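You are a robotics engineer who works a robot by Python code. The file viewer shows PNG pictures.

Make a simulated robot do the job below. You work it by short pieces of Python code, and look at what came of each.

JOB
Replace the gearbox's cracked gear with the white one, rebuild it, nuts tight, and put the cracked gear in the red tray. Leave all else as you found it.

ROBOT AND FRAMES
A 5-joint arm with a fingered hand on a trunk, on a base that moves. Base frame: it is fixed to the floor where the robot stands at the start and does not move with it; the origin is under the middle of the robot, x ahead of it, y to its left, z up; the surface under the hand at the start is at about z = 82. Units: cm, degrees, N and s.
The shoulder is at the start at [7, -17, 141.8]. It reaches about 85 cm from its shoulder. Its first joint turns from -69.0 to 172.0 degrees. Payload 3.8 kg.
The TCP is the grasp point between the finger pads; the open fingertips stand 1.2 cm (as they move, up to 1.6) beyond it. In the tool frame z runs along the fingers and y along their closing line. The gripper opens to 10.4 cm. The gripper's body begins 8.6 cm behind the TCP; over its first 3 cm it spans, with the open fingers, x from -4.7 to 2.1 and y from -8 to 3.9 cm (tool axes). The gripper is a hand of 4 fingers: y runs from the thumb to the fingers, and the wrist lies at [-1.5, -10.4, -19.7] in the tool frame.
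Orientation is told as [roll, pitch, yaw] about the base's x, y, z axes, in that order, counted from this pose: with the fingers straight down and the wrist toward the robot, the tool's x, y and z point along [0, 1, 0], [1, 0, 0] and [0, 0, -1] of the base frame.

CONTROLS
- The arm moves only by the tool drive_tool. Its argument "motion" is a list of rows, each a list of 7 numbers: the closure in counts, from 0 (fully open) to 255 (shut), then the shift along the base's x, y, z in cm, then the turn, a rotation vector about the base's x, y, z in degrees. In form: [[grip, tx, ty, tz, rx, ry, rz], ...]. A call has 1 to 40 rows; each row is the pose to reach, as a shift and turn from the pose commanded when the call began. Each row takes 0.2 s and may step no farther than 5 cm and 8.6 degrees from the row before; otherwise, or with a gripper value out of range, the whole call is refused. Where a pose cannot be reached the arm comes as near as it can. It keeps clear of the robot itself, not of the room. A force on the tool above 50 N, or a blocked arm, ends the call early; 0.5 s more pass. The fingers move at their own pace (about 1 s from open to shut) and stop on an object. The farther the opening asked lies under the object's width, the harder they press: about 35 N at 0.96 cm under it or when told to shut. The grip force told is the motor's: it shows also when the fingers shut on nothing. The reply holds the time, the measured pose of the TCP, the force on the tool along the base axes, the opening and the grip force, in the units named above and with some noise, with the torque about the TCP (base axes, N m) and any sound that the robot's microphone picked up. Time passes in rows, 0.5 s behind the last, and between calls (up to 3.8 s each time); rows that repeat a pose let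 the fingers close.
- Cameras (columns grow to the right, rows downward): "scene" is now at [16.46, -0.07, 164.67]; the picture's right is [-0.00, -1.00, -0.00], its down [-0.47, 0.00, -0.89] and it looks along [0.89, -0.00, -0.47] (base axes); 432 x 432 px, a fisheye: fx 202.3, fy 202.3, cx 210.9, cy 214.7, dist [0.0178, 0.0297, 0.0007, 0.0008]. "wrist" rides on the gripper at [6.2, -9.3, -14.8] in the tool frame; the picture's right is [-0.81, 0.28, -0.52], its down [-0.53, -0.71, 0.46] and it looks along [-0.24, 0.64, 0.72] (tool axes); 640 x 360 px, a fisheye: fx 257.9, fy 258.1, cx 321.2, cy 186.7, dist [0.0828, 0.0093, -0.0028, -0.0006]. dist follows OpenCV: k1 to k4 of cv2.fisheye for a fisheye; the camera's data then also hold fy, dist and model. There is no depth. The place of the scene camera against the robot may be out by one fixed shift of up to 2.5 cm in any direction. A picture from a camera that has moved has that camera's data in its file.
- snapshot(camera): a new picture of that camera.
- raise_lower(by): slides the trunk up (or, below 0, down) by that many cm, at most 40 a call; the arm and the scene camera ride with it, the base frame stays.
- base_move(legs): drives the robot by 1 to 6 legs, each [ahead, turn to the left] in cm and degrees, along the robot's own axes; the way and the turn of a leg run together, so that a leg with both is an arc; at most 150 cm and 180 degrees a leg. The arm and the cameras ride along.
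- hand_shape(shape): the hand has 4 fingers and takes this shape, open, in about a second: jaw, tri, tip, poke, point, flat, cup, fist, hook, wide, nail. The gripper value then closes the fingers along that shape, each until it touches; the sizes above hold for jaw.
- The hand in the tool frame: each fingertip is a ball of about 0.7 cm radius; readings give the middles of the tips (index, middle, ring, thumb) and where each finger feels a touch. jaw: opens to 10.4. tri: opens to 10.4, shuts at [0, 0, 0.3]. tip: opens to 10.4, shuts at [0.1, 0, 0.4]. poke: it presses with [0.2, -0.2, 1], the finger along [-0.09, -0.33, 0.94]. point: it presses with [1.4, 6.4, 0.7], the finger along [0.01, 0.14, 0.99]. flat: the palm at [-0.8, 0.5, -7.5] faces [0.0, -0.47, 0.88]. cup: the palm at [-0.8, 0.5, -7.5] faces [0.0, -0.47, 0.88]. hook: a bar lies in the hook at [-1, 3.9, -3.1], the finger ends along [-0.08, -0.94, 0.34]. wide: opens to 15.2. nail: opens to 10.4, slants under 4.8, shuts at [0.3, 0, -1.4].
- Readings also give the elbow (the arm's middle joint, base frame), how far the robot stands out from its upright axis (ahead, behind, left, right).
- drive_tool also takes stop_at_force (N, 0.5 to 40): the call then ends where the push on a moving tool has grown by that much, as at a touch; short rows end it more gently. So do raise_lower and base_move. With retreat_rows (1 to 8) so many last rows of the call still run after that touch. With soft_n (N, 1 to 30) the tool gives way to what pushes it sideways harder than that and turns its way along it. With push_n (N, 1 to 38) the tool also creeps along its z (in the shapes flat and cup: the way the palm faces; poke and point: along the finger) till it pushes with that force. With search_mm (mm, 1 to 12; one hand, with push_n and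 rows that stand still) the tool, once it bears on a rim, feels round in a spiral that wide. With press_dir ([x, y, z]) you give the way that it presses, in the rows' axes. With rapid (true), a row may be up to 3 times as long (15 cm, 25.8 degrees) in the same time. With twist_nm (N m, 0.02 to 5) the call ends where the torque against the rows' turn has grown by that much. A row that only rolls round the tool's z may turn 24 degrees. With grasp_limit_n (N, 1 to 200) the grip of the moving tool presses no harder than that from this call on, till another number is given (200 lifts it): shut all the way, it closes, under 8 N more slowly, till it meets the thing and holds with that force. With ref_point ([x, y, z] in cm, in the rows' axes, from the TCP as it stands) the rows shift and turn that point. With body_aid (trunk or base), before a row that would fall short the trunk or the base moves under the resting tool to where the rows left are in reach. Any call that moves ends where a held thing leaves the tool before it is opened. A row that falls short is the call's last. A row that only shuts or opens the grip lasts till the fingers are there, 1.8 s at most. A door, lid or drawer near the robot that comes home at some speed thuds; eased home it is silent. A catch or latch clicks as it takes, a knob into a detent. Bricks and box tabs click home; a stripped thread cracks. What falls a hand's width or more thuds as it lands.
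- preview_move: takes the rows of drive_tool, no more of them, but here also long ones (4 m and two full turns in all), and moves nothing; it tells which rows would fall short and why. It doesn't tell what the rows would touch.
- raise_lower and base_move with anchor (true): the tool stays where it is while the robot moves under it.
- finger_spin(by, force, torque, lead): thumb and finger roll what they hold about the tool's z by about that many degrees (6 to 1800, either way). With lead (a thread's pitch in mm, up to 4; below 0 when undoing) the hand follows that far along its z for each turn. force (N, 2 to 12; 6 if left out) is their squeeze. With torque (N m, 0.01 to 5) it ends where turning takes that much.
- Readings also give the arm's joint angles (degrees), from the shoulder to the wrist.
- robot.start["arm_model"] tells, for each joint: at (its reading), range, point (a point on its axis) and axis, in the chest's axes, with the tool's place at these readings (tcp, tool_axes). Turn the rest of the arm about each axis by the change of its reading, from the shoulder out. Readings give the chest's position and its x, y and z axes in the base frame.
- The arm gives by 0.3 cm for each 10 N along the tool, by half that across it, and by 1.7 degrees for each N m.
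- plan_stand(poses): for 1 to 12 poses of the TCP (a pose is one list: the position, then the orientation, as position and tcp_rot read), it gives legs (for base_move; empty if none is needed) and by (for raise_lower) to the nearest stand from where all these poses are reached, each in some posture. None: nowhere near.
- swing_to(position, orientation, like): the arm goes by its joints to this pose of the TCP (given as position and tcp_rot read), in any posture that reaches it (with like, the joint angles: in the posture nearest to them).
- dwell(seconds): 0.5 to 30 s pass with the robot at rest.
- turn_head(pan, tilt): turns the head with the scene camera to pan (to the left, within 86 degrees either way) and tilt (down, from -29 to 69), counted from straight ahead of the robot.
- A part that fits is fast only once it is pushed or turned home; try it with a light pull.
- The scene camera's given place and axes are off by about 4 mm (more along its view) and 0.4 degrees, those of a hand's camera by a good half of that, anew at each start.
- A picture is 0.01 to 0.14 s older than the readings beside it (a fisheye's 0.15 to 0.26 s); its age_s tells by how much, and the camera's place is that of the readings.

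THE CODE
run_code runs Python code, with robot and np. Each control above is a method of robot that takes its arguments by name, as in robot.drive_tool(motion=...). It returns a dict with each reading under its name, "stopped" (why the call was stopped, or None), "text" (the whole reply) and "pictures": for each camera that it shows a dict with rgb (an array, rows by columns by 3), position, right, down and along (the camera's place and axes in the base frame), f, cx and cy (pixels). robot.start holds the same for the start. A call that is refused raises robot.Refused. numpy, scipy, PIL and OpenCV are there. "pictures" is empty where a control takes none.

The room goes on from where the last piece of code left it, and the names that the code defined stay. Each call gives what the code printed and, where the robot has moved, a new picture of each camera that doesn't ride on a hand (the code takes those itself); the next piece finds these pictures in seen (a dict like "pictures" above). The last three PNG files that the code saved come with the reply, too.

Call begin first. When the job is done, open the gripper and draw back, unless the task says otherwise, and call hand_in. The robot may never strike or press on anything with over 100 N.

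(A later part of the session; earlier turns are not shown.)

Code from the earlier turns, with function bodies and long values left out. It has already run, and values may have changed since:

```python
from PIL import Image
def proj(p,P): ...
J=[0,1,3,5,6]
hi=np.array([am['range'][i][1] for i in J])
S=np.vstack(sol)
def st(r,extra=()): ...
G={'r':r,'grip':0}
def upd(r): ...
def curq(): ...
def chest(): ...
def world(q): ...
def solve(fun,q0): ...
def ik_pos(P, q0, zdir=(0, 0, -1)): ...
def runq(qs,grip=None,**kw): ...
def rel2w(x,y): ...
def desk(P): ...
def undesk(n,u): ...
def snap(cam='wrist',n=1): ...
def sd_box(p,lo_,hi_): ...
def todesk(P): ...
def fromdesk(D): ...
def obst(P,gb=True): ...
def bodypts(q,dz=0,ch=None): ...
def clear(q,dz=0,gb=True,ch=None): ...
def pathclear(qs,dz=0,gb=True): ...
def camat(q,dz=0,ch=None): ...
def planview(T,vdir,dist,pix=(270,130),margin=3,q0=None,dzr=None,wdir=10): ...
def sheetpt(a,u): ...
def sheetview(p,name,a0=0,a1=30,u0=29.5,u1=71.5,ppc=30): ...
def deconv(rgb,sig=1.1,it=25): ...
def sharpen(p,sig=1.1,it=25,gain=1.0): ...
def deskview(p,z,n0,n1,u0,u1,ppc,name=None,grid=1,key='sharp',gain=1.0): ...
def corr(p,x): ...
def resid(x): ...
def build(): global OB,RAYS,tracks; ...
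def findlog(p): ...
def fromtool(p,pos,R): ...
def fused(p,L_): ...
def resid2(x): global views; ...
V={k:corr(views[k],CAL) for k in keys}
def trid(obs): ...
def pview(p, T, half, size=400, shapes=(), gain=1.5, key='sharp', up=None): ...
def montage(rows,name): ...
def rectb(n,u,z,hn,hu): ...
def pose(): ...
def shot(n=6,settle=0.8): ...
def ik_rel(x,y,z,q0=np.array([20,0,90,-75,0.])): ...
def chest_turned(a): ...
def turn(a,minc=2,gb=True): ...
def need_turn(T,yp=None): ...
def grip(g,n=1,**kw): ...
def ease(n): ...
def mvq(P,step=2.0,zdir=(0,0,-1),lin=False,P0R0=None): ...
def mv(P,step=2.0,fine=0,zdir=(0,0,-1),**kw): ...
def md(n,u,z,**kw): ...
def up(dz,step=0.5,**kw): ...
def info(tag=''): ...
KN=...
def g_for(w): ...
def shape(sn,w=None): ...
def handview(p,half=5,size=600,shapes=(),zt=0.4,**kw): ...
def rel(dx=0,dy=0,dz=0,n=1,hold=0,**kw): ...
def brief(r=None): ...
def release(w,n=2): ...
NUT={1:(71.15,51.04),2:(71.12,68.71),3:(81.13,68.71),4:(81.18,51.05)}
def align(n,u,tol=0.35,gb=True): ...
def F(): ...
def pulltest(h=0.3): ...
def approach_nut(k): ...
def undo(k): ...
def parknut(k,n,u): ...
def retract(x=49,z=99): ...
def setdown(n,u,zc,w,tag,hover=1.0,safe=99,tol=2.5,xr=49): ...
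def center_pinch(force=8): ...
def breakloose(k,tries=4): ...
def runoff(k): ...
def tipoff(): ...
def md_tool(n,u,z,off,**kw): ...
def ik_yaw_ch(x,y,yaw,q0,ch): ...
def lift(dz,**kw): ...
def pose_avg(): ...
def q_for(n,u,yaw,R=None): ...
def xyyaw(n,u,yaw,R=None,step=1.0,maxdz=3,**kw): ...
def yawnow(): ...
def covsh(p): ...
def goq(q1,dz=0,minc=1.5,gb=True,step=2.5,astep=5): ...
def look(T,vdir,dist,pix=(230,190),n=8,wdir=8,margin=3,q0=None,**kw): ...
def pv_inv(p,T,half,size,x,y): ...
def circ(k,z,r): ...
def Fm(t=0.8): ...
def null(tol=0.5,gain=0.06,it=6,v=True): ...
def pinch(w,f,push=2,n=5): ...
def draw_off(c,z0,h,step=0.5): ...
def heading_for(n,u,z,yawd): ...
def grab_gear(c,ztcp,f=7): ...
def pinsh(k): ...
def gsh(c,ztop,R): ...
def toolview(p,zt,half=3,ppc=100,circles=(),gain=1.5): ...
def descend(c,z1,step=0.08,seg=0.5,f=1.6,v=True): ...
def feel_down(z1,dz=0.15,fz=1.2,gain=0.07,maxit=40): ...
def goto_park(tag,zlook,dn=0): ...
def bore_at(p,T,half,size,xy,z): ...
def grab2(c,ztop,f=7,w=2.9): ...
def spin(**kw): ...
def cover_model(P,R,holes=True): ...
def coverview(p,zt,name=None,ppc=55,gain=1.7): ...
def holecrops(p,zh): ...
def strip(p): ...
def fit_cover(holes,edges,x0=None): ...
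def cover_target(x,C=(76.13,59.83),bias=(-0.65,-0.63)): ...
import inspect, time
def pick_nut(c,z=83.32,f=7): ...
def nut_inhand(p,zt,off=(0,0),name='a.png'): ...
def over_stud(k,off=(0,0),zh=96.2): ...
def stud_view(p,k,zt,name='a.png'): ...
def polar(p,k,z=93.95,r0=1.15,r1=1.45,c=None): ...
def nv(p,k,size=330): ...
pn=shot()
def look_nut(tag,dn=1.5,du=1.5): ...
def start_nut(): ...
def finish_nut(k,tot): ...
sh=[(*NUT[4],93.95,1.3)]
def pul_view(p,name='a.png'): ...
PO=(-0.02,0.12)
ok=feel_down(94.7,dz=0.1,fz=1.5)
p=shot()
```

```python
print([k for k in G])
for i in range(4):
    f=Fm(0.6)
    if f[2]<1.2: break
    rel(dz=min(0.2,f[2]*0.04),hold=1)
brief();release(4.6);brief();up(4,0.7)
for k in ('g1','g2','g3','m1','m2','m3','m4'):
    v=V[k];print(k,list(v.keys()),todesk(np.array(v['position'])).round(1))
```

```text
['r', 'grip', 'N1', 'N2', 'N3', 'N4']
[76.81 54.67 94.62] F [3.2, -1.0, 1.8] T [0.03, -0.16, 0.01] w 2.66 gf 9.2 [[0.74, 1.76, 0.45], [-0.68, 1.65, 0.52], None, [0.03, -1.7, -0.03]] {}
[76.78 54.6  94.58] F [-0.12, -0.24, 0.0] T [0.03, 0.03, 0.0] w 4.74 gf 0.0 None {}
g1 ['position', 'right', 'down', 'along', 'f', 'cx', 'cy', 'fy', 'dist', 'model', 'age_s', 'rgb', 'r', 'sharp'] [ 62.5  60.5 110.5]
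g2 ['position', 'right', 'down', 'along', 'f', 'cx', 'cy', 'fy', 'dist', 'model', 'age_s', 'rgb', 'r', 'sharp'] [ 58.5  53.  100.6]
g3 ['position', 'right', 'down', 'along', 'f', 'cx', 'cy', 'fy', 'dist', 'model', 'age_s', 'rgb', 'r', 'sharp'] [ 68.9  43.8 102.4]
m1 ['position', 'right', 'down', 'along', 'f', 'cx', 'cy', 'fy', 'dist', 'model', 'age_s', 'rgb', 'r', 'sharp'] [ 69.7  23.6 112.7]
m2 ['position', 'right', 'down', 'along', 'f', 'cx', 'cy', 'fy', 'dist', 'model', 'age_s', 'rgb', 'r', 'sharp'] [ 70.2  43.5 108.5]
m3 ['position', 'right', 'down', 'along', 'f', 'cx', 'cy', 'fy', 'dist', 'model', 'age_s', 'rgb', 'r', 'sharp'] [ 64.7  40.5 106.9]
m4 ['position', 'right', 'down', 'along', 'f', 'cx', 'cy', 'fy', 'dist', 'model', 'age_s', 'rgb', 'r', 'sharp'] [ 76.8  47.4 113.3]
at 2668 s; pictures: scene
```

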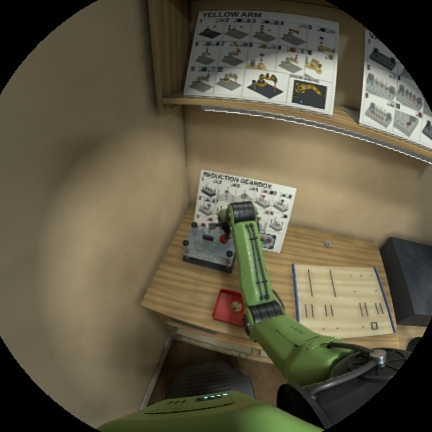

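```python
for k in ('g1','g2','g3','m2','m3'):
    r=V[k]['r'];print(k,todesk(np.array(r['position'])).round(1),r['tcp_rot'],r['joint angles'],r['robot x, y, heading'],r['chest position'])
md(76.8,54.7,98.5,fine=1);pn=shot()
S=(76.86,54.77);sh=[(*S,94.95,1.63),(*S,93.55,1.63),(*S,92.65,1.35)]
montage([[pview(q_,(*S,94),3,400,sh,gain=1.4) for q_ in (V['g1'],V['g2'],V['g3'])],[pview(q_,(*S,94),3,400,sh,gain=1.4) for q_ in (V['m2'],V['m3'],pn)]],'a.png')
```

```text
Traceback (most recent call last):
  File "code177", line 2, in <module>
    r=V[k]['r'];print(k,todesk(np.array(r['position'])).round(1),r['tcp_rot'],r['joint angles'],r['robot x, y, heading'],r['chest position'])
                                                                                                ~^^^^^^^^^^^^^^^^^^^^^^^
KeyError: 'robot x, y, heading'
at 2668 s; pictures: none, as the robot has not moved
```

```python
for k in ('g1','g2','g3','m2','m3'):
    r=V[k]['r'];print(k,todesk(np.array(r['position'])).round(1),r['tcp_rot'],r['joint angles'],r.get('chest position'))
md(76.8,54.7,98.5,fine=1);pn=shot()
S=(76.86,54.77);sh=[(*S,94.95,1.63),(*S,93.55,1.63),(*S,92.65,1.35)]
montage([[pview(q_,(*S,94),3,400,sh,gain=1.4) for q_ in (V['g1'],V['g2'],V['g3'])],[pview(q_,(*S,94),3,400,sh,gain=1.4) for q_ in (V['m2'],V['m3'],pn)]],'a.png')
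```

```text
g1 [77.2 56.7 99.6] [-28.1, 2.6, 22.1] [14.9, 30.0, 0.0, 106.2, 0.0, -89.9, 1.5] None
g2 [76.8 55.5 99.2] [-61.5, -2.7, 49.4] [13.3, 43.7, 0.0, 132.4, 0.0, -88.9, -23.8] None
g3 [ 80.2  58.3 100. ] [-61.4, 3.5, 94.1] [-24.6, 93.4, 0.0, 111.9, 0.0, -12.4, 14.4] None
m2 [82.6 32.9 99.6] [-47.6, 24.4, 9.2] [2.0, 42.2, 0.0, 76.6, 0.0, -74.9, -1.5] None
m3 [ 78.4  53.1 104.9] [-89.2, 43.9, 78.5] [-25.9, 88.8, 0.0, 130.4, 0.0, -55.4, -31.2] None
at 2671 s; pictures: scene, a.png
```

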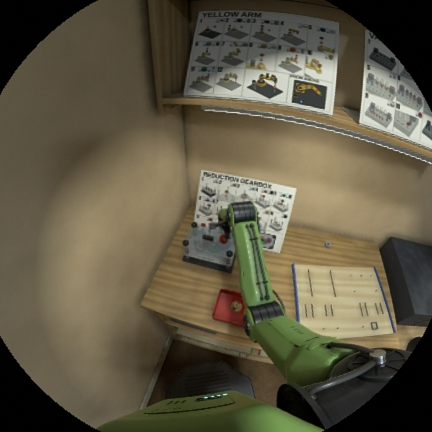

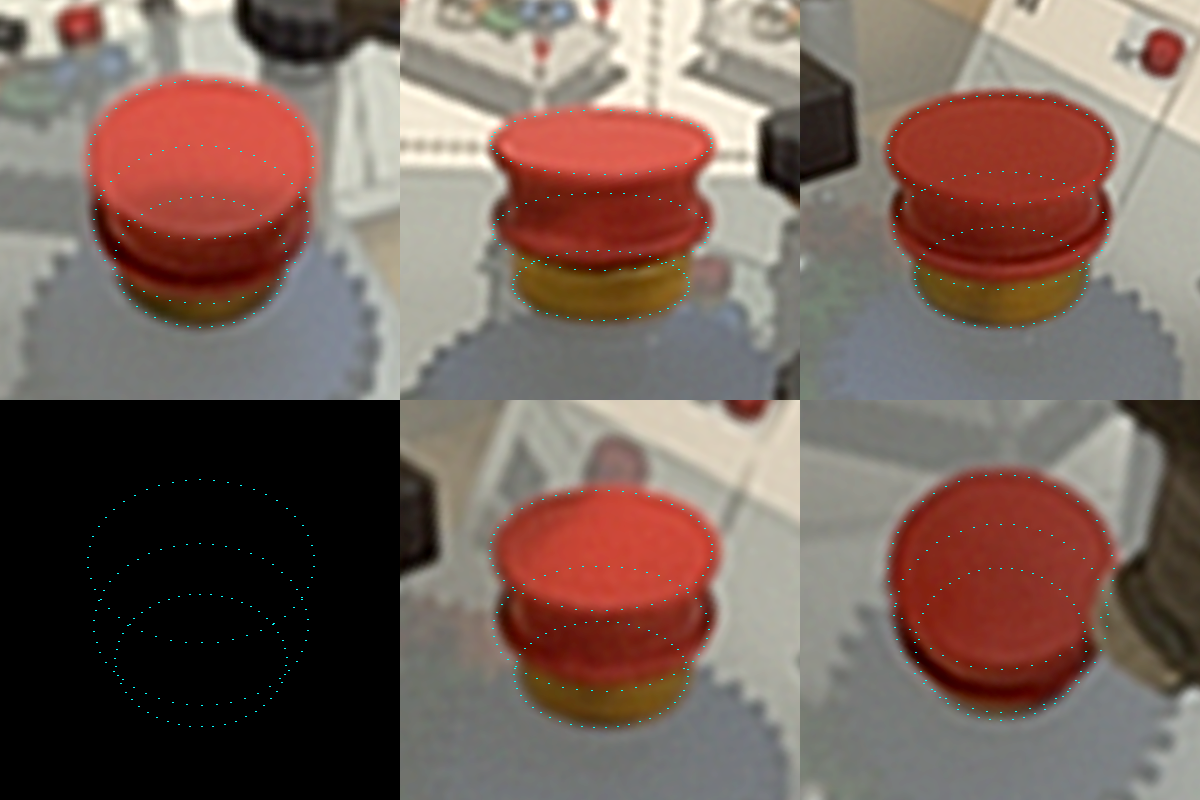

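```python
md(76.82,54.72,96.3,step=0.6,fine=2,stop_at_force=3);md(76.82,54.72,94.68,step=0.2,fine=2,stop_at_force=3);brief()
grip(g_for(1.5),3,grasp_limit_n=9);Fm();brief()
null(it=3,gain=0.05);pt0=shot();zs=pose()[0][2]
for i in range(12):
    r=rel(dz=0.12,n=1,hold=2,stop_at_force=4);f=Fm(0.6);P=todesk(pose()[0]);print(P.round(2),f.round(2),G['r']['grip_width'])
    if f[2]<-2.5 or P[2]>zs+1.15: break
pt1=shot()
montage([[pview(q_,(*S,93),4,600,[(*S,92.65,1.35)],gain=1.5) for q_ in (pt0,pt1)]],'a.png')
```

```text
[76.81 54.74 94.58] F [0.1, -0.4, 1.2] T [0.01, 0.01, 0.01] w 4.73 gf 0.0 None {}
[76.87 54.72 94.63] F [2.42, -0.06, 0.15] T [0.01, -0.12, 0.01] w 2.66 gf 9.2 [[0.71, 1.62, 0.45], [-0.82, 1.65, 0.49], None, [0.04, -1.64, 0.0]] {}
  null [76.87 54.72 94.63] [ 2.02 -0.31  0.42]
  null [76.95 54.79 94.61] [ 1.29 -0.26  0.27]
  null [76.92 54.77 94.58] [ 0.75 -0.11  0.67]
[77.07 54.75 94.68] [-0.58  0.4  -1.02] 2.62
[76.97 54.81 94.85] [-0.5  -0.19 -0.79] 2.6
[77.01 54.74 94.99] [-0.03 -0.07 -0.87] 2.6
[77.03 54.78 95.09] [ 0.09 -0.08 -0.71] 2.6
[76.97 54.78 95.16] [ 0.43  0.22 -0.53] 2.6
[77.05 54.74 95.36] [-0.2   0.02 -0.4 ] 2.6
[77.05 54.74 95.49] [-0.22  0.21 -0.64] 2.6
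[77.02 54.72 95.55] [ 0.4  -0.25 -0.59] 2.6
[76.99 54.82 95.59] [-0.37 -0.33 -2.97] 2.55
at 2701 s; pictures: scene, a.png
```

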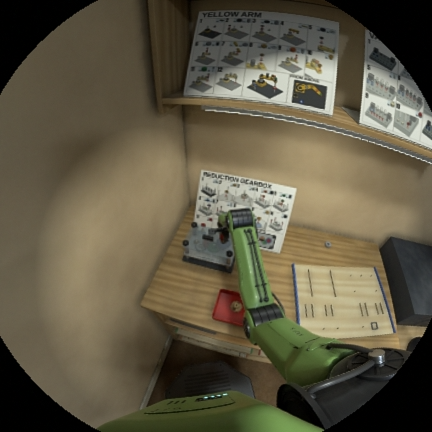

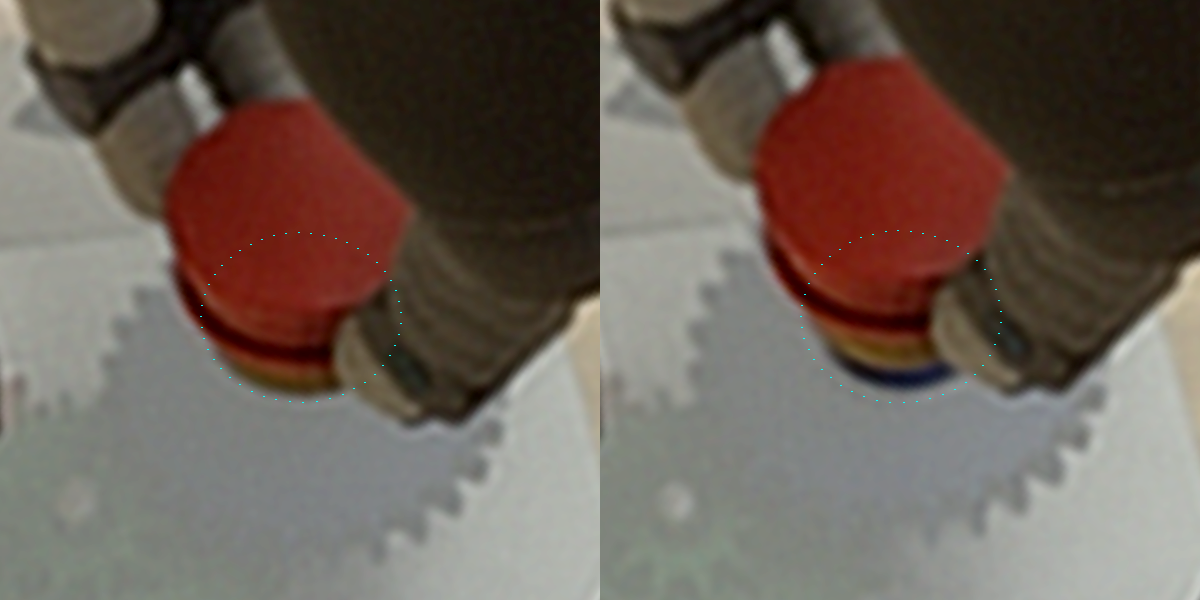

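```python
ok=feel_down(94.4,dz=0.12,fz=1.5,gain=0.05);print(ok);brief()
for i in range(5):
    f=Fm(0.6);print(todesk(pose()[0]).round(2),f.round(2))
    if f[2]>4.5: break
    rel(dz=-0.08,n=1,hold=2,stop_at_force=8)
pt2=shot()
montage([[pview(q_,(*S,93),4,600,[(*S,92.65,1.35)],gain=1.5) for q_ in (pt0,pt2)]],'a.png')
```

```text
[76.98 54.82 95.56] [-0.92 -0.57 -3.13] 2.55
   [76.99 54.75 95.53] [ 0.36  0.28 -1.96] 2.55
   [76.97 54.73 95.49] [ 0.09  0.06 -0.77] 2.62
   [76.99 54.81 95.3 ] [ 0.21 -0.14 -0.56] 2.62
   [77.01 54.85 95.11] [ 0.08 -0.51 -0.73] 2.62
   [77.04 54.85 95.09] [-0.28 -0.09 -0.52] 2.62
   [77.1  54.79 94.96] [-0.52 -0.11 -0.24] 2.62
   [76.98 54.72 94.91] [0.56 0.37 0.08] 2.62
STOPPED: stopped in row 2: the force on the tool changed by as much as was asked; the commanded pose now lies on the row's line, as far along as the tool got
   [77.03 54.75 94.7 ] [ 0.99 -0.03 -0.82] 2.63
   [77.05 54.76 94.68] [ 0.07  0.33 -0.38] 2.63
   [77.01 54.79 94.61] [-0.14  0.23  1.3 ] 2.63
   [76.96 54.77 94.63] [-0.03  0.34  3.44] 2.64
False
[76.96 54.77 94.63] F [-0.07, 0.33, 3.44] T [0.03, -0.04, 0.01] w 2.64 gf 8.5 [[0.78, 1.48, 0.39], [-0.82, 1.59, 0.44], None, [0.1, -1.71, 0.08]] {}
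[76.96 54.77 94.63] [-0.16  0.42  3.25]
[76.96 54.77 94.63] [-0.29  0.09  3.46]
[76.97 54.75 94.57] [0.13 0.18 5.25]
at 2722 s; pictures: scene, a.png
```

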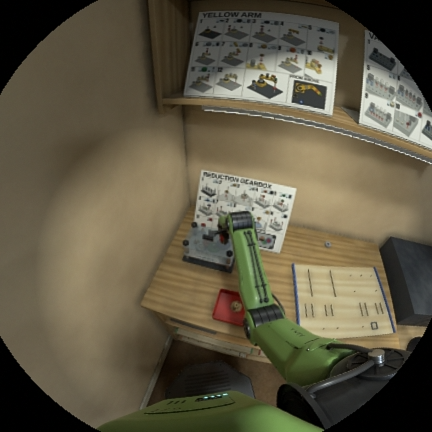

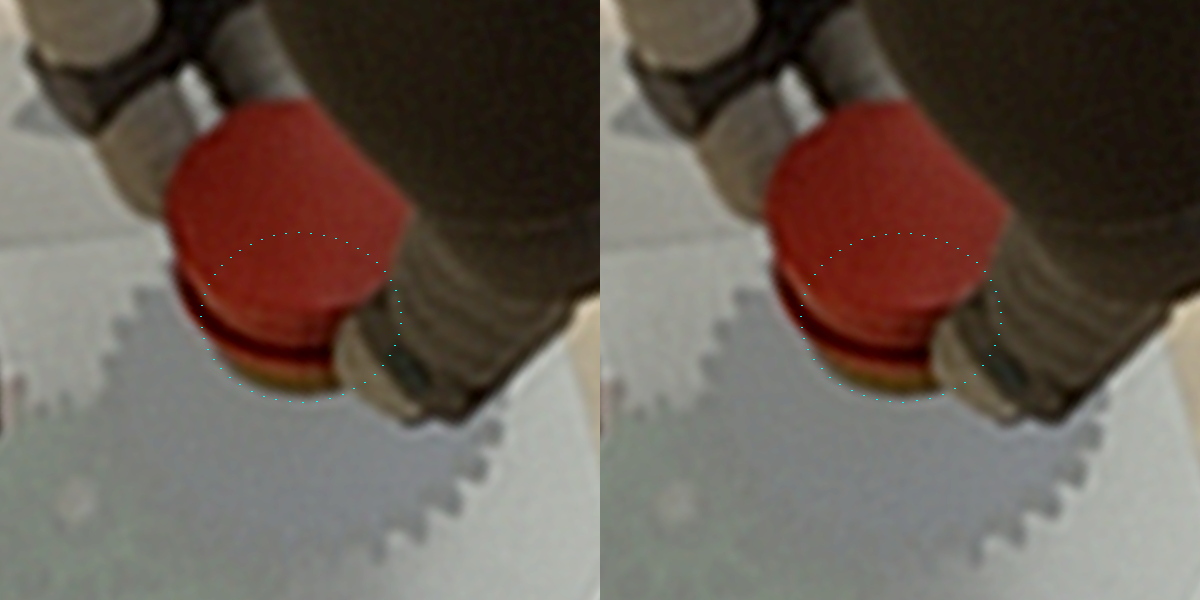

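```python
rel(dz=0.15,hold=1);rel(dz=0.1,hold=1);release(4.8);brief();up(3,0.6);up(5,1.5);brief()
print(curq())
```

```text
[77.03 54.77 94.62] F [0.09, 0.15, 0.12] T [0.01, -0.01, 0.01] w 4.88 gf 0.1 None {}
[ 76.99  54.69 102.47] F [0.2, 1.3, -0.5] T [0.02, -0.02, 0.01] w 4.88 gf 0.0 None {}
[ 31.8   0.4  91.3 -86.2   0.4]
at 2727 s; pictures: scene
```

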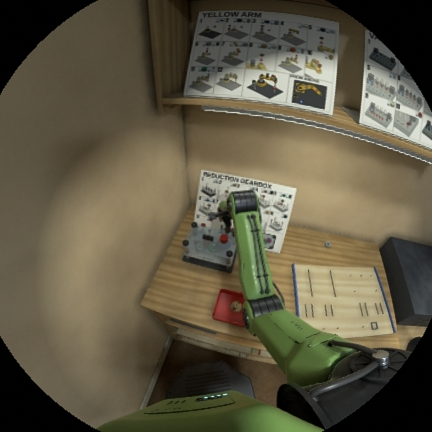

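```python
CAMT=np.array([6.2,-9.3,-14.8])
def cam_of(q):
    P,R,_=world(q);return P+R@CAMT,R,P
def plan_cam(C,pitch):
    A=chest()[1];zd=A[:,0]*np.sin(np.radians(pitch))+np.array([0,0,-np.cos(np.radians(pitch))])
    q=curq();Pt=fromdesk(C)+zd*15
    for i in range(6):
        q,e=ik_pos(Pt,q,zd);c,R,P=cam_of(q);Pt=Pt+fromdesk(C)-c
    return q,e
for C,pt in (((58.5,53,100.6),60),((58.5,53,100.6),70),((58.5,55,98),70),((60,56,97),75),((62.5,60.5,110.5),28)):
    q,e=plan_cam(C,pt);c,R,P=cam_of(q)
    print(C,pt,q.round(1),round(e,2),todesk(c).round(1),todesk(P).round(1),{k:v[0] for k,v in clear(q).items()})
```

```text
(58.5, 53, 100.6) 60 [ 4.3 -0.2 90.   2.7 -0.2] 0.0 [ 58.5  53.  100.6] [ 76.9  55.2 101.3] {'desk': 13.0, 'wallL': 21.4, 'wallB': 21.2, 'shelf': 20.3, 'gb': -0.0, 'tray': 11.2, 'sheet': 14.7}
(58.5, 53, 100.6) 70 [ 4.1 -0.2 88.5 14.4 -0.2] 0.0 [ 58.5  53.  100.6] [ 76.6  55.  104.3] {'desk': 14.1, 'wallL': 21.9, 'wallB': 22.4, 'shelf': 17.7, 'gb': 2.6, 'tray': 10.6, 'sheet': 15.9}
(58.5, 55, 98) 70 [ 6.1 -2.7 80.5 20.4 -2. ] 0.0 [58.5 55.  98. ] [ 76.6  56.9 101.6] {'desk': 11.5, 'wallL': 20.1, 'wallB': 22.3, 'shelf': 20.3, 'gb': -0.1, 'tray': 8.0, 'sheet': 14.6}
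(60, 56, 97) 75 [ 9.8 -2.8 72.8 29.4 -1.9] 0.0 [60. 56. 97.] [ 77.8  57.7 102.1] {'desk': 10.1, 'wallL': 19.6, 'wallB': 21.6, 'shelf': 20.0, 'gb': 0.2, 'tray': 6.6, 'sheet': 13.4}
(62.5, 60.5, 110.5) 28 [ 23.7  -7.7  88.5 -47.9 -12.7] 0.0 [ 62.5  60.5 110.5] [ 78.8  63.5 102.2] {'desk': 16.3, 'wallL': 11.3, 'wallB': 17.3, 'shelf': 15.9, 'gb': 3.3, 'tray': 15.8, 'sheet': 10.8}
at 2727 s; pictures: none, as the robot has not moved
```

```python
md(72,53,106)
q,e=plan_cam((58,53.5,101),70);print(q,clear(q))
r=goq(q,minc=2.2);print(r and r['stopped']);pf1=shot(10)
def gbv(p,name=None,T=(76.2,59.8,89.5),half=13,size=1100,gain=1.4):
    return pview(p,T,half,size,gain=gain)
a=gbv(V['g2'])[150:950];b=gbv(pf1)[150:950]
Image.fromarray(a).save('a.png');Image.fromarray(b).save('b.png')
```

```text
[ 3.65069162 -1.27311145 89.69697014 13.65226804 -0.85715861] {'desk': (14.3, 14), 'wallL': (21.5, 1), 'wallB': (22.8, 2), 'shelf': (17.5, 5), 'gb': (2.9, 0), 'tray': (10.8, 14), 'sheet': (16.6, 0)}
None
at 2733 s; pictures: scene, a.png, b.png
```

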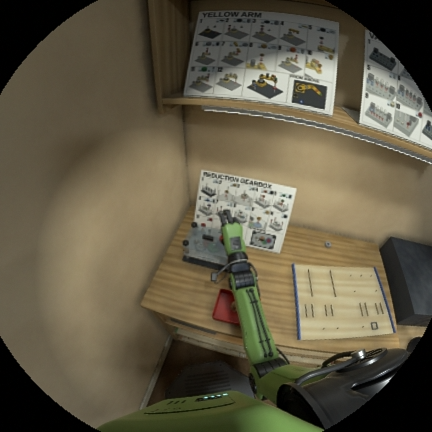

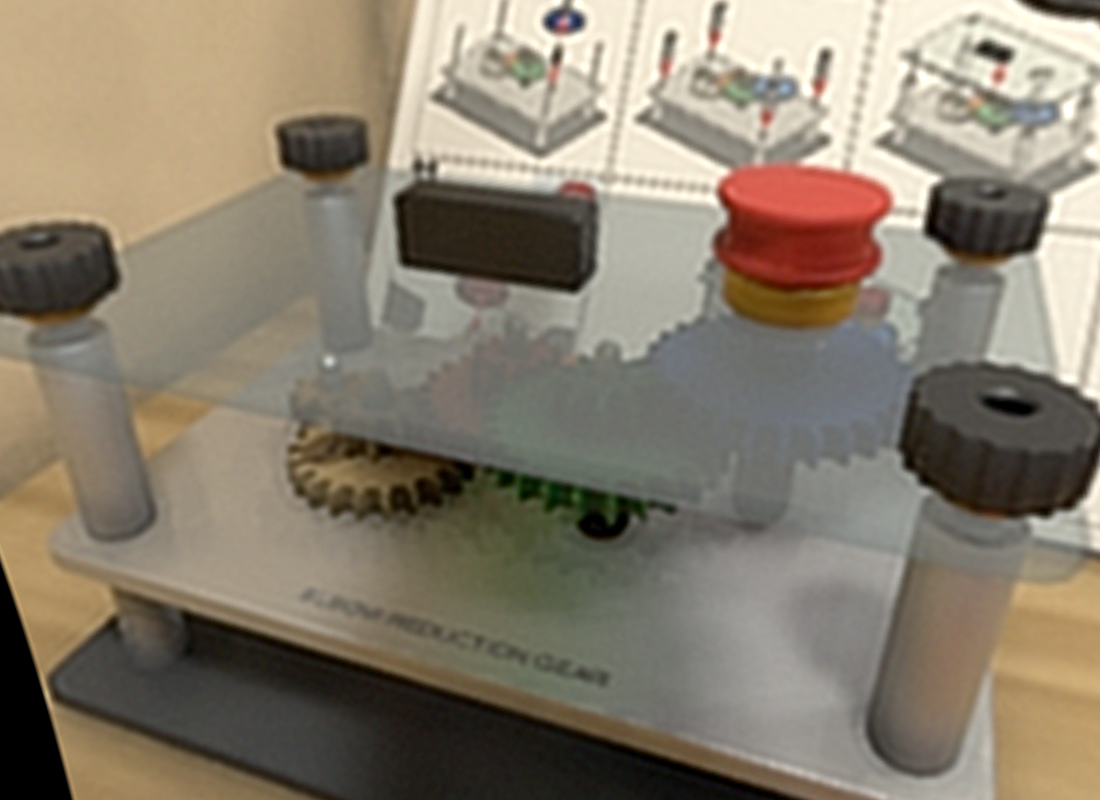

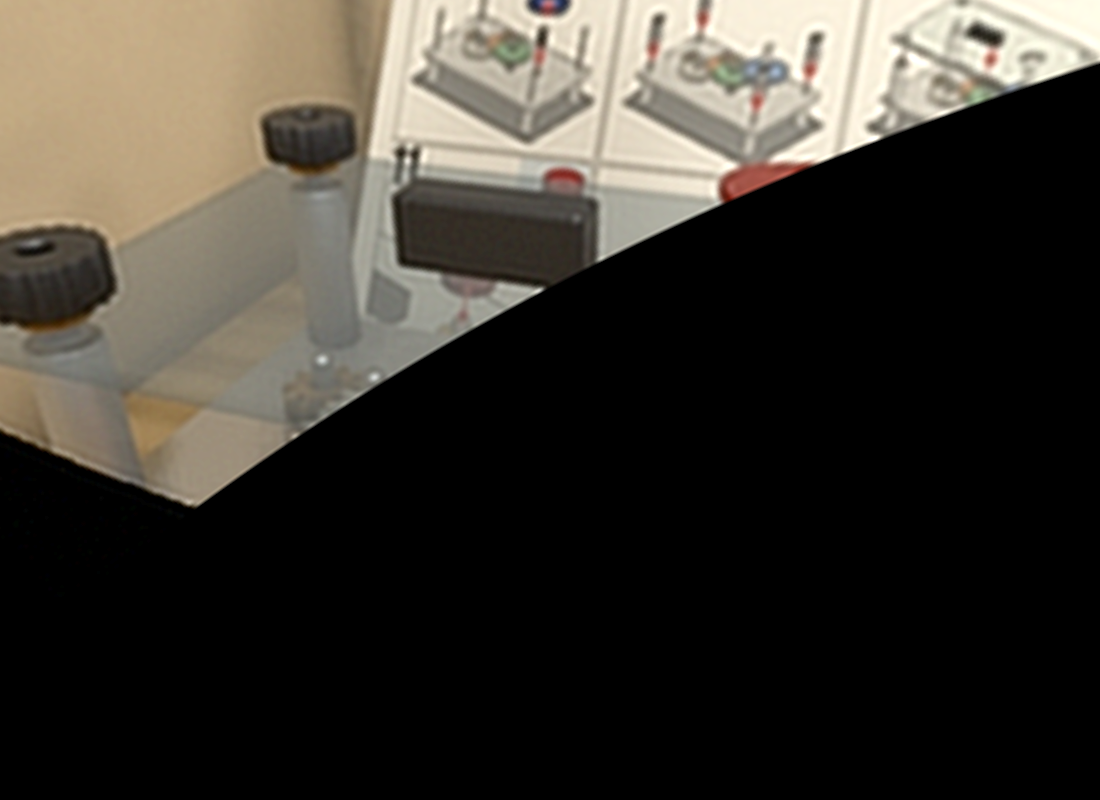

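```python
from scipy.optimize import minimize
KP=fromdesk(np.array([[*NUT[k],z] for k in (1,2,3,4) for z in (87,94)]+[[76.9,54.8,95]]))
pref=pf1
def cam_pic(q):
    P,R,_=world(q);d=dict(pref);Rr=R@pref['R'].T
    d['position']=P+Rr@(np.array(pref['position'])-pref['P'])
    for k in ('right','down','along'): d[k]=Rr@np.array(pref[k])
    return d
lo=np.array([r_[0] for r_ in [j['range'] for j in robot.start['arm_model']['joints']]]) if isinstance(robot.start['arm_model'],dict) and 'joints' in robot.start['arm_model'] else None
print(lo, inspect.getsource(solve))
def cost(q,C):
    d=cam_pic(q);uv=proj(d,KP)
    pen=np.maximum(0,60-uv[:,0]).sum()+np.maximum(0,uv[:,0]-300).sum()+np.maximum(0,15-uv[:,1]).sum()+np.maximum(0,uv[:,1]-345).sum()
    m=min(v-0 for v in [float((x-bodypts(q)[1]).min()) for x in obst(bodypts(q)[0]).values()])
    return np.linalg.norm(d['position']-fromdesk(C))+0.05*pen+3*max(0,3.0-m)
```

```text
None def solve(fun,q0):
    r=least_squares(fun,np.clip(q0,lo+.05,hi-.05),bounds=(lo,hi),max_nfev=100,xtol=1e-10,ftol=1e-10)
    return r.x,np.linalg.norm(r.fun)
at 2733 s; pictures: none, as the robot has not moved
```

```python
am=robot.start['arm_model']
lo=np.array(am['range'])[J,0];print(lo,hi)
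def cost(q,C):
    d=cam_pic(q);uv=proj(d,KP)
    pen=np.maximum(0,60-uv[:,0]).sum()+np.maximum(0,uv[:,0]-300).sum()+np.maximum(0,15-uv[:,1]).sum()+np.maximum(0,uv[:,1]-345).sum()
    Pb,rad=bodypts(q);m=min(float((x-rad).min()) for x in obst(Pb).values())
    return np.linalg.norm(d['position']-fromdesk(C))+0.05*pen+3*max(0,3.0-m)+np.maximum(0,lo+3-q).sum()+np.maximum(0,q-hi+3).sum()
res=[]
for C in ((58.5,53,100.6),(55,56,98)):
  for q0 in (curq(),curq()+[0,0,10,-40,-30],curq()+[-10,10,20,-50,-30],curq()+[0,0,0,-20,30]):
    o=minimize(cost,q0,args=(C,),method='Nelder-Mead',options=dict(maxfev=1200,initial_simplex=np.vstack([q0,q0+np.eye(5)*12])))
    d=cam_pic(o.x);res.append((o.fun,o.x,C))
    print(C,round(o.fun,2),o.x.round(1),todesk(d['position']).round(1),todesk(world(o.x)[0]).round(1),min(v[0] for v in clear(o.x).values()),proj(d,KP).min(0).round(),proj(d,KP).max(0).round())
```

```text
[ -66.  -23.    2. -115. -172.] [170. 147. 144. 115. 172.]
(58.5, 53, 100.6) 3.18 [ 13.6 -10.   96.6 -44.7 -92.1] [ 60.   51.2 102.7] [ 76.9  58.8 101. ] 3.5 [60. 55.] [298. 298.]
(58.5, 53, 100.6) 0.0 [  7.2  -7.   98.  -22.7 -57.2] [ 58.5  53.  100.6] [ 76.7  56.5 101.8] 3.1 [67. 71.] [231. 345.]
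(58.5, 53, 100.6) 0.0 [  8.8  -8.5  97.2 -28.7 -66.6] [ 58.5  53.  100.6] [ 76.5  57.5 100.9] 3.1 [68. 72.] [252. 335.]
(58.5, 53, 100.6) 8.22 [ -9.9  -2.5 105.8   6.8 -35.1] [52.3 48.7 98.3] [ 70.   50.2 103.7] 3.3 [ 54. 116.] [213. 345.]
(55, 56, 98) 4.58 [  2.4 -12.  105.5 -29.4 -59.7] [ 54.2  53.6 101.8] [ 72.4  57.3 101.6] 3.0 [127. 121.] [254. 345.]
(55, 56, 98) 1.42 [ -0.7 -17.   98.8  -4.6 -80.3] [54.4 55.  97.7] [ 71.9  58.2 103.4] 5.0 [58. 88.] [209. 348.]
(55, 56, 98) 1.28 [  0.3 -17.9  98.6 -10.  -86.8] [54.4 54.9 97.8] [ 71.9  59.2 102.5] 4.8 [60. 87.] [229. 345.]
(55, 56, 98) 2.27 [ -2.  -15.7  95.4   7.4 -75.9] [54.6 55.  96. ] [ 71.6  57.  103.4] 4.4 [60. 79.] [196. 345.]
at 2733 s; pictures: none, as the robot has not moved
```

```python
r=goq(res[1][1],minc=2.0);print(r and r['stopped']);pf1=shot(10)
r=goq(res[6][1],minc=2.0);print(r and r['stopped']);pf2=shot(10)
Image.fromarray(gbv(pf1)[150:950]).save('a.png');Image.fromarray(gbv(pf2)[150:950]).save('b.png')
```

```text
None
SHORT: row 2 (row 2: the arm would meet the robot's body; short by 0.7 cm and 2.0 degrees)
None
at 2738 s; pictures: scene, a.png, b.png
```

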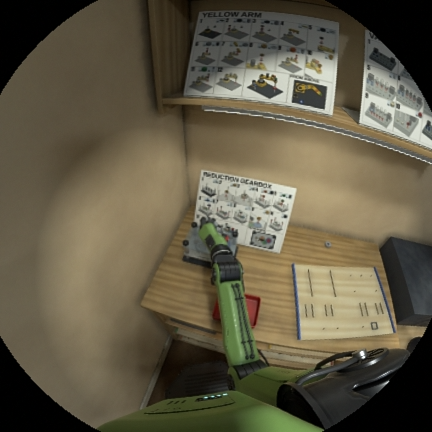

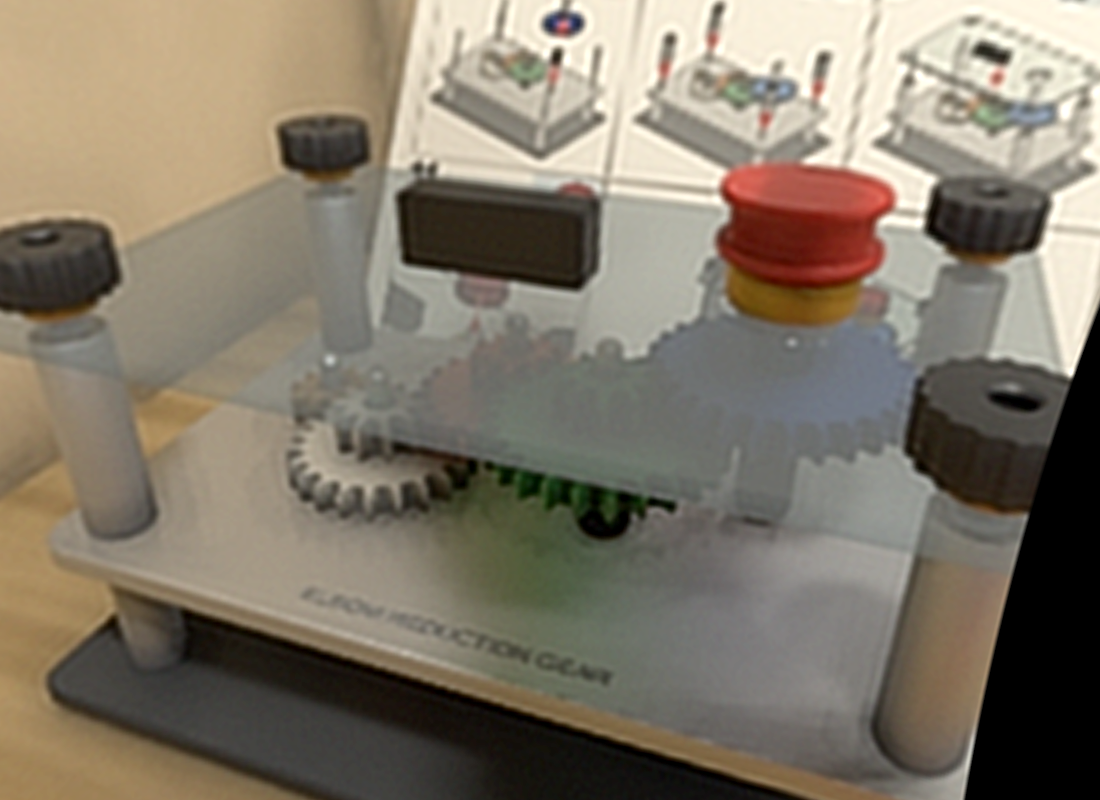

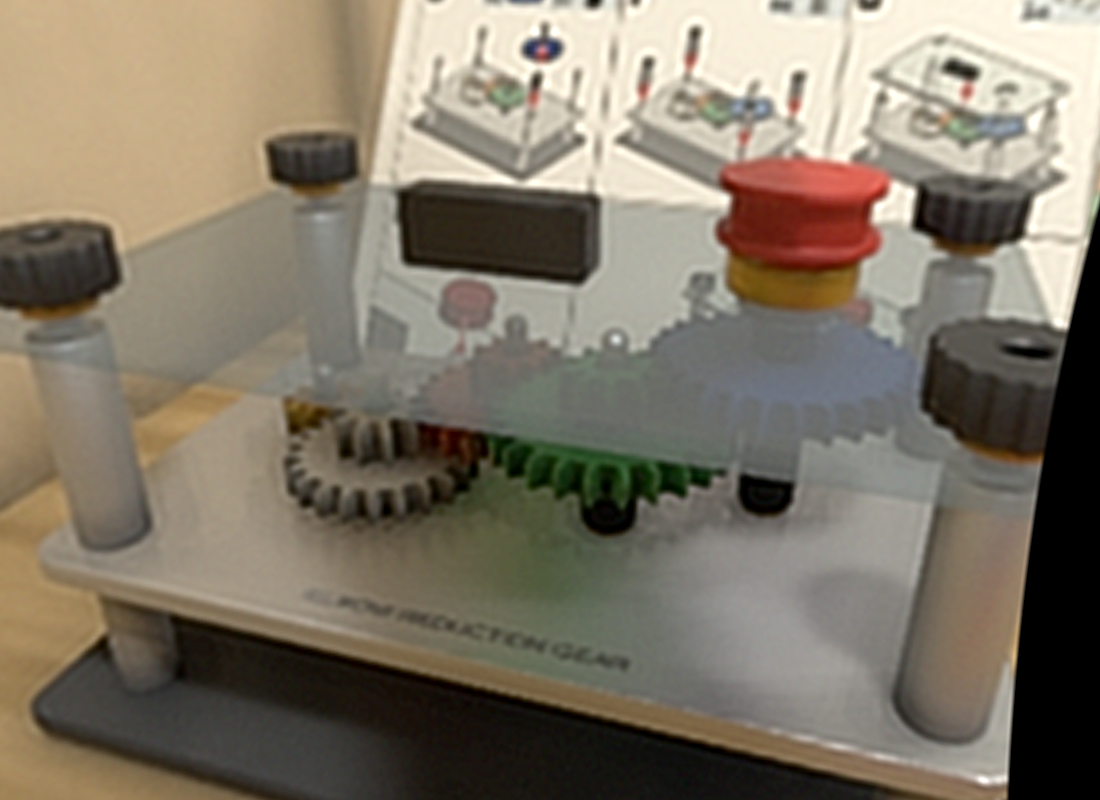

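```python
q1,e=ik_pos(fromdesk([64,48.3,104]),np.array([5,0,110,-80,0.]));print(q1,e,clear(q1))
r=goq(res[1][1],minc=2.0);r=goq(q1,minc=2.0);brief()
md(58,44,100,stop_at_force=8);pt=shot(10)
deskview(pt,82.6,46,64,33,55,45,'a.png',grid=2,gain=1.5)
Image.fromarray(robot.start['pictures']['scene']['rgb']).resize((864,864),Image.BICUBIC).save('b.png')
```

```text
[  13.03382051    0.49708327  126.37649585 -102.41578978    0.82031293] 2.9778824076357806e-07 {'desk': (16.3, 12), 'wallL': (26.6, 4), 'wallB': (31.0, 5), 'shelf': (18.9, 8), 'gb': (7.7, 1), 'tray': (14.7, 12), 'sheet': (22.4, 2)}
[ 63.99  48.39 103.96] F [0.5, 0.3, -0.2] T [0.01, -0.02, -0.01] w 4.89 gf 0.0 None {}
at 2747 s; pictures: scene, a.png, b.png
```

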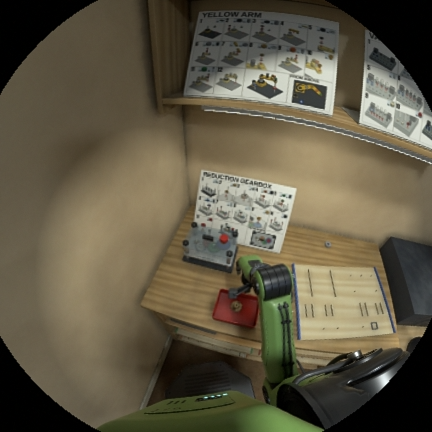

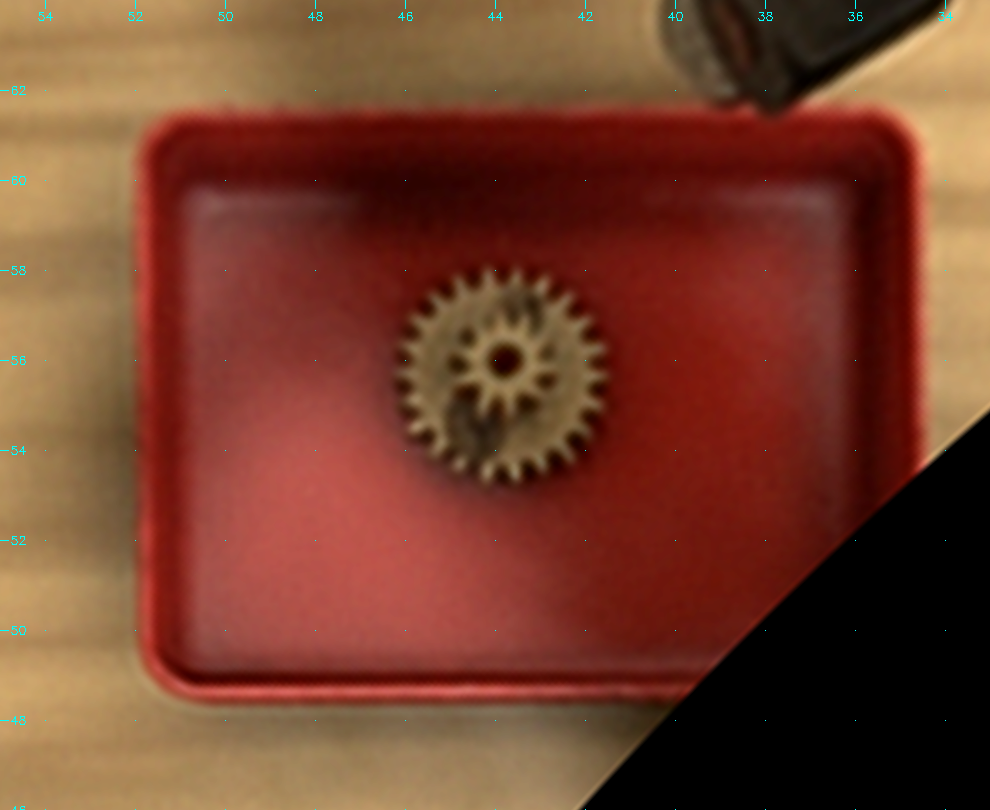

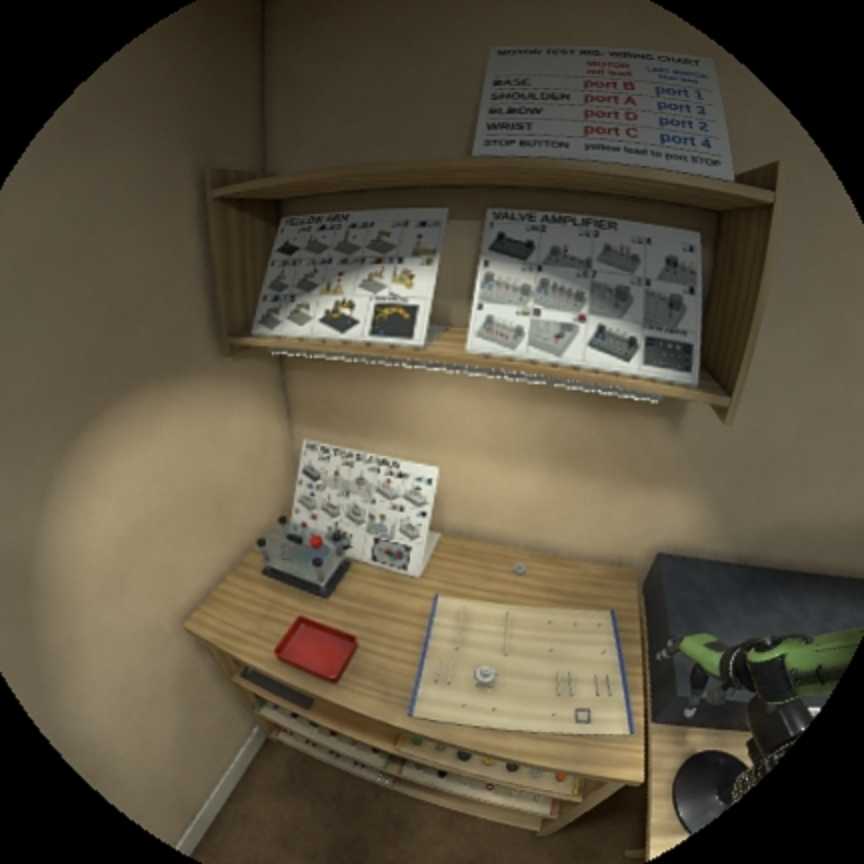

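```python
shape('jaw')
retract(46,103);print(clear(curq(),10));upd(robot.raise_lower(by=10.0));brief();print(clear(curq()))
upd(robot.turn_head(pan=-25,tilt=45));upd(robot.dwell(seconds=1))
s1=robot.snapshot(camera='scene')['pictures']['scene'];s0=robot.start['pictures']['scene']
a=deskview(s0,82.1,40,104,-35,82,9,grid=10,key='rgb');b=deskview(s1,82.1,40,104,-35,82,9,grid=10,key='rgb')
montage([[a],[b]],'a.png'); info()
```

```text
{'desk': (25.8, 12), 'wallL': (27.7, 4), 'wallB': (33.4, 5), 'shelf': (14.9, 6), 'gb': (16.8, 1), 'tray': (24.1, 12), 'sheet': (29.0, 2)}
[ 61.46  47.21 112.87] F [-0.3, -0.6, -0.2] T [0.01, -0.03, 0.02] w 9.44 gf 0.0 None {}
{'desk': (25.7, 12), 'wallL': (27.7, 4), 'wallB': (33.5, 5), 'shelf': (15.1, 6), 'gb': (16.6, 1), 'tray': (24.0, 12), 'sheet': (28.9, 2)}
 t 2755.4 desk [ 61.52  47.23 112.93] rpy [0.3 0.3 6. ] F [-0.21, -0.03, 0.01] T [0.02, 0.0, 0.01] w 9.44 gf 0.0 {}
at 2758 s; pictures: scene, a.png
```

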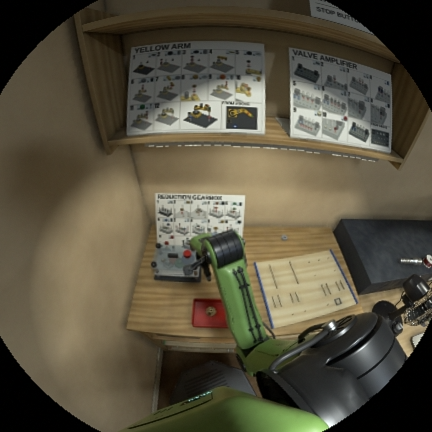

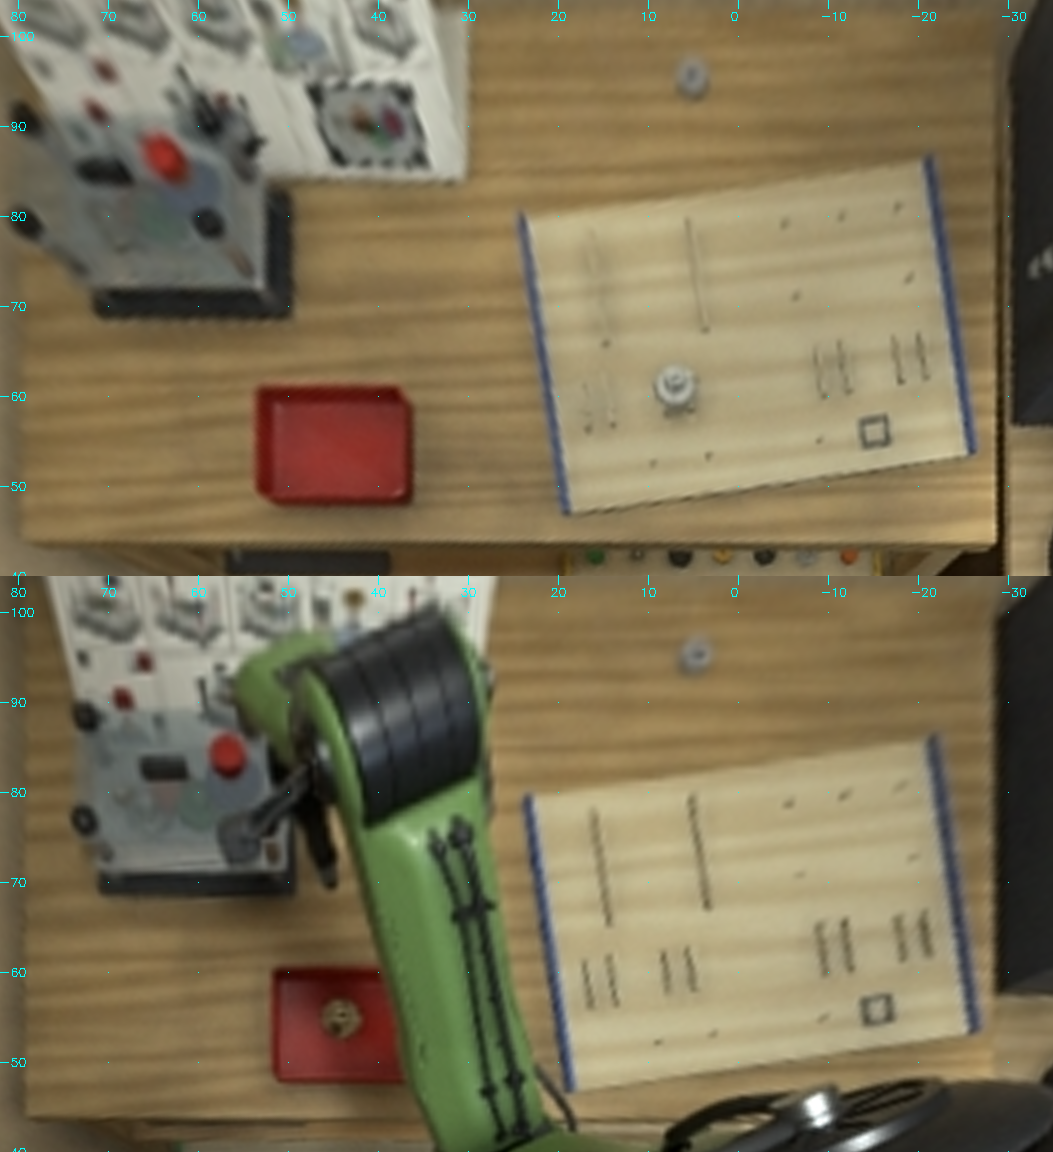

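Request:
hand_in()

```text
Handed in.
```

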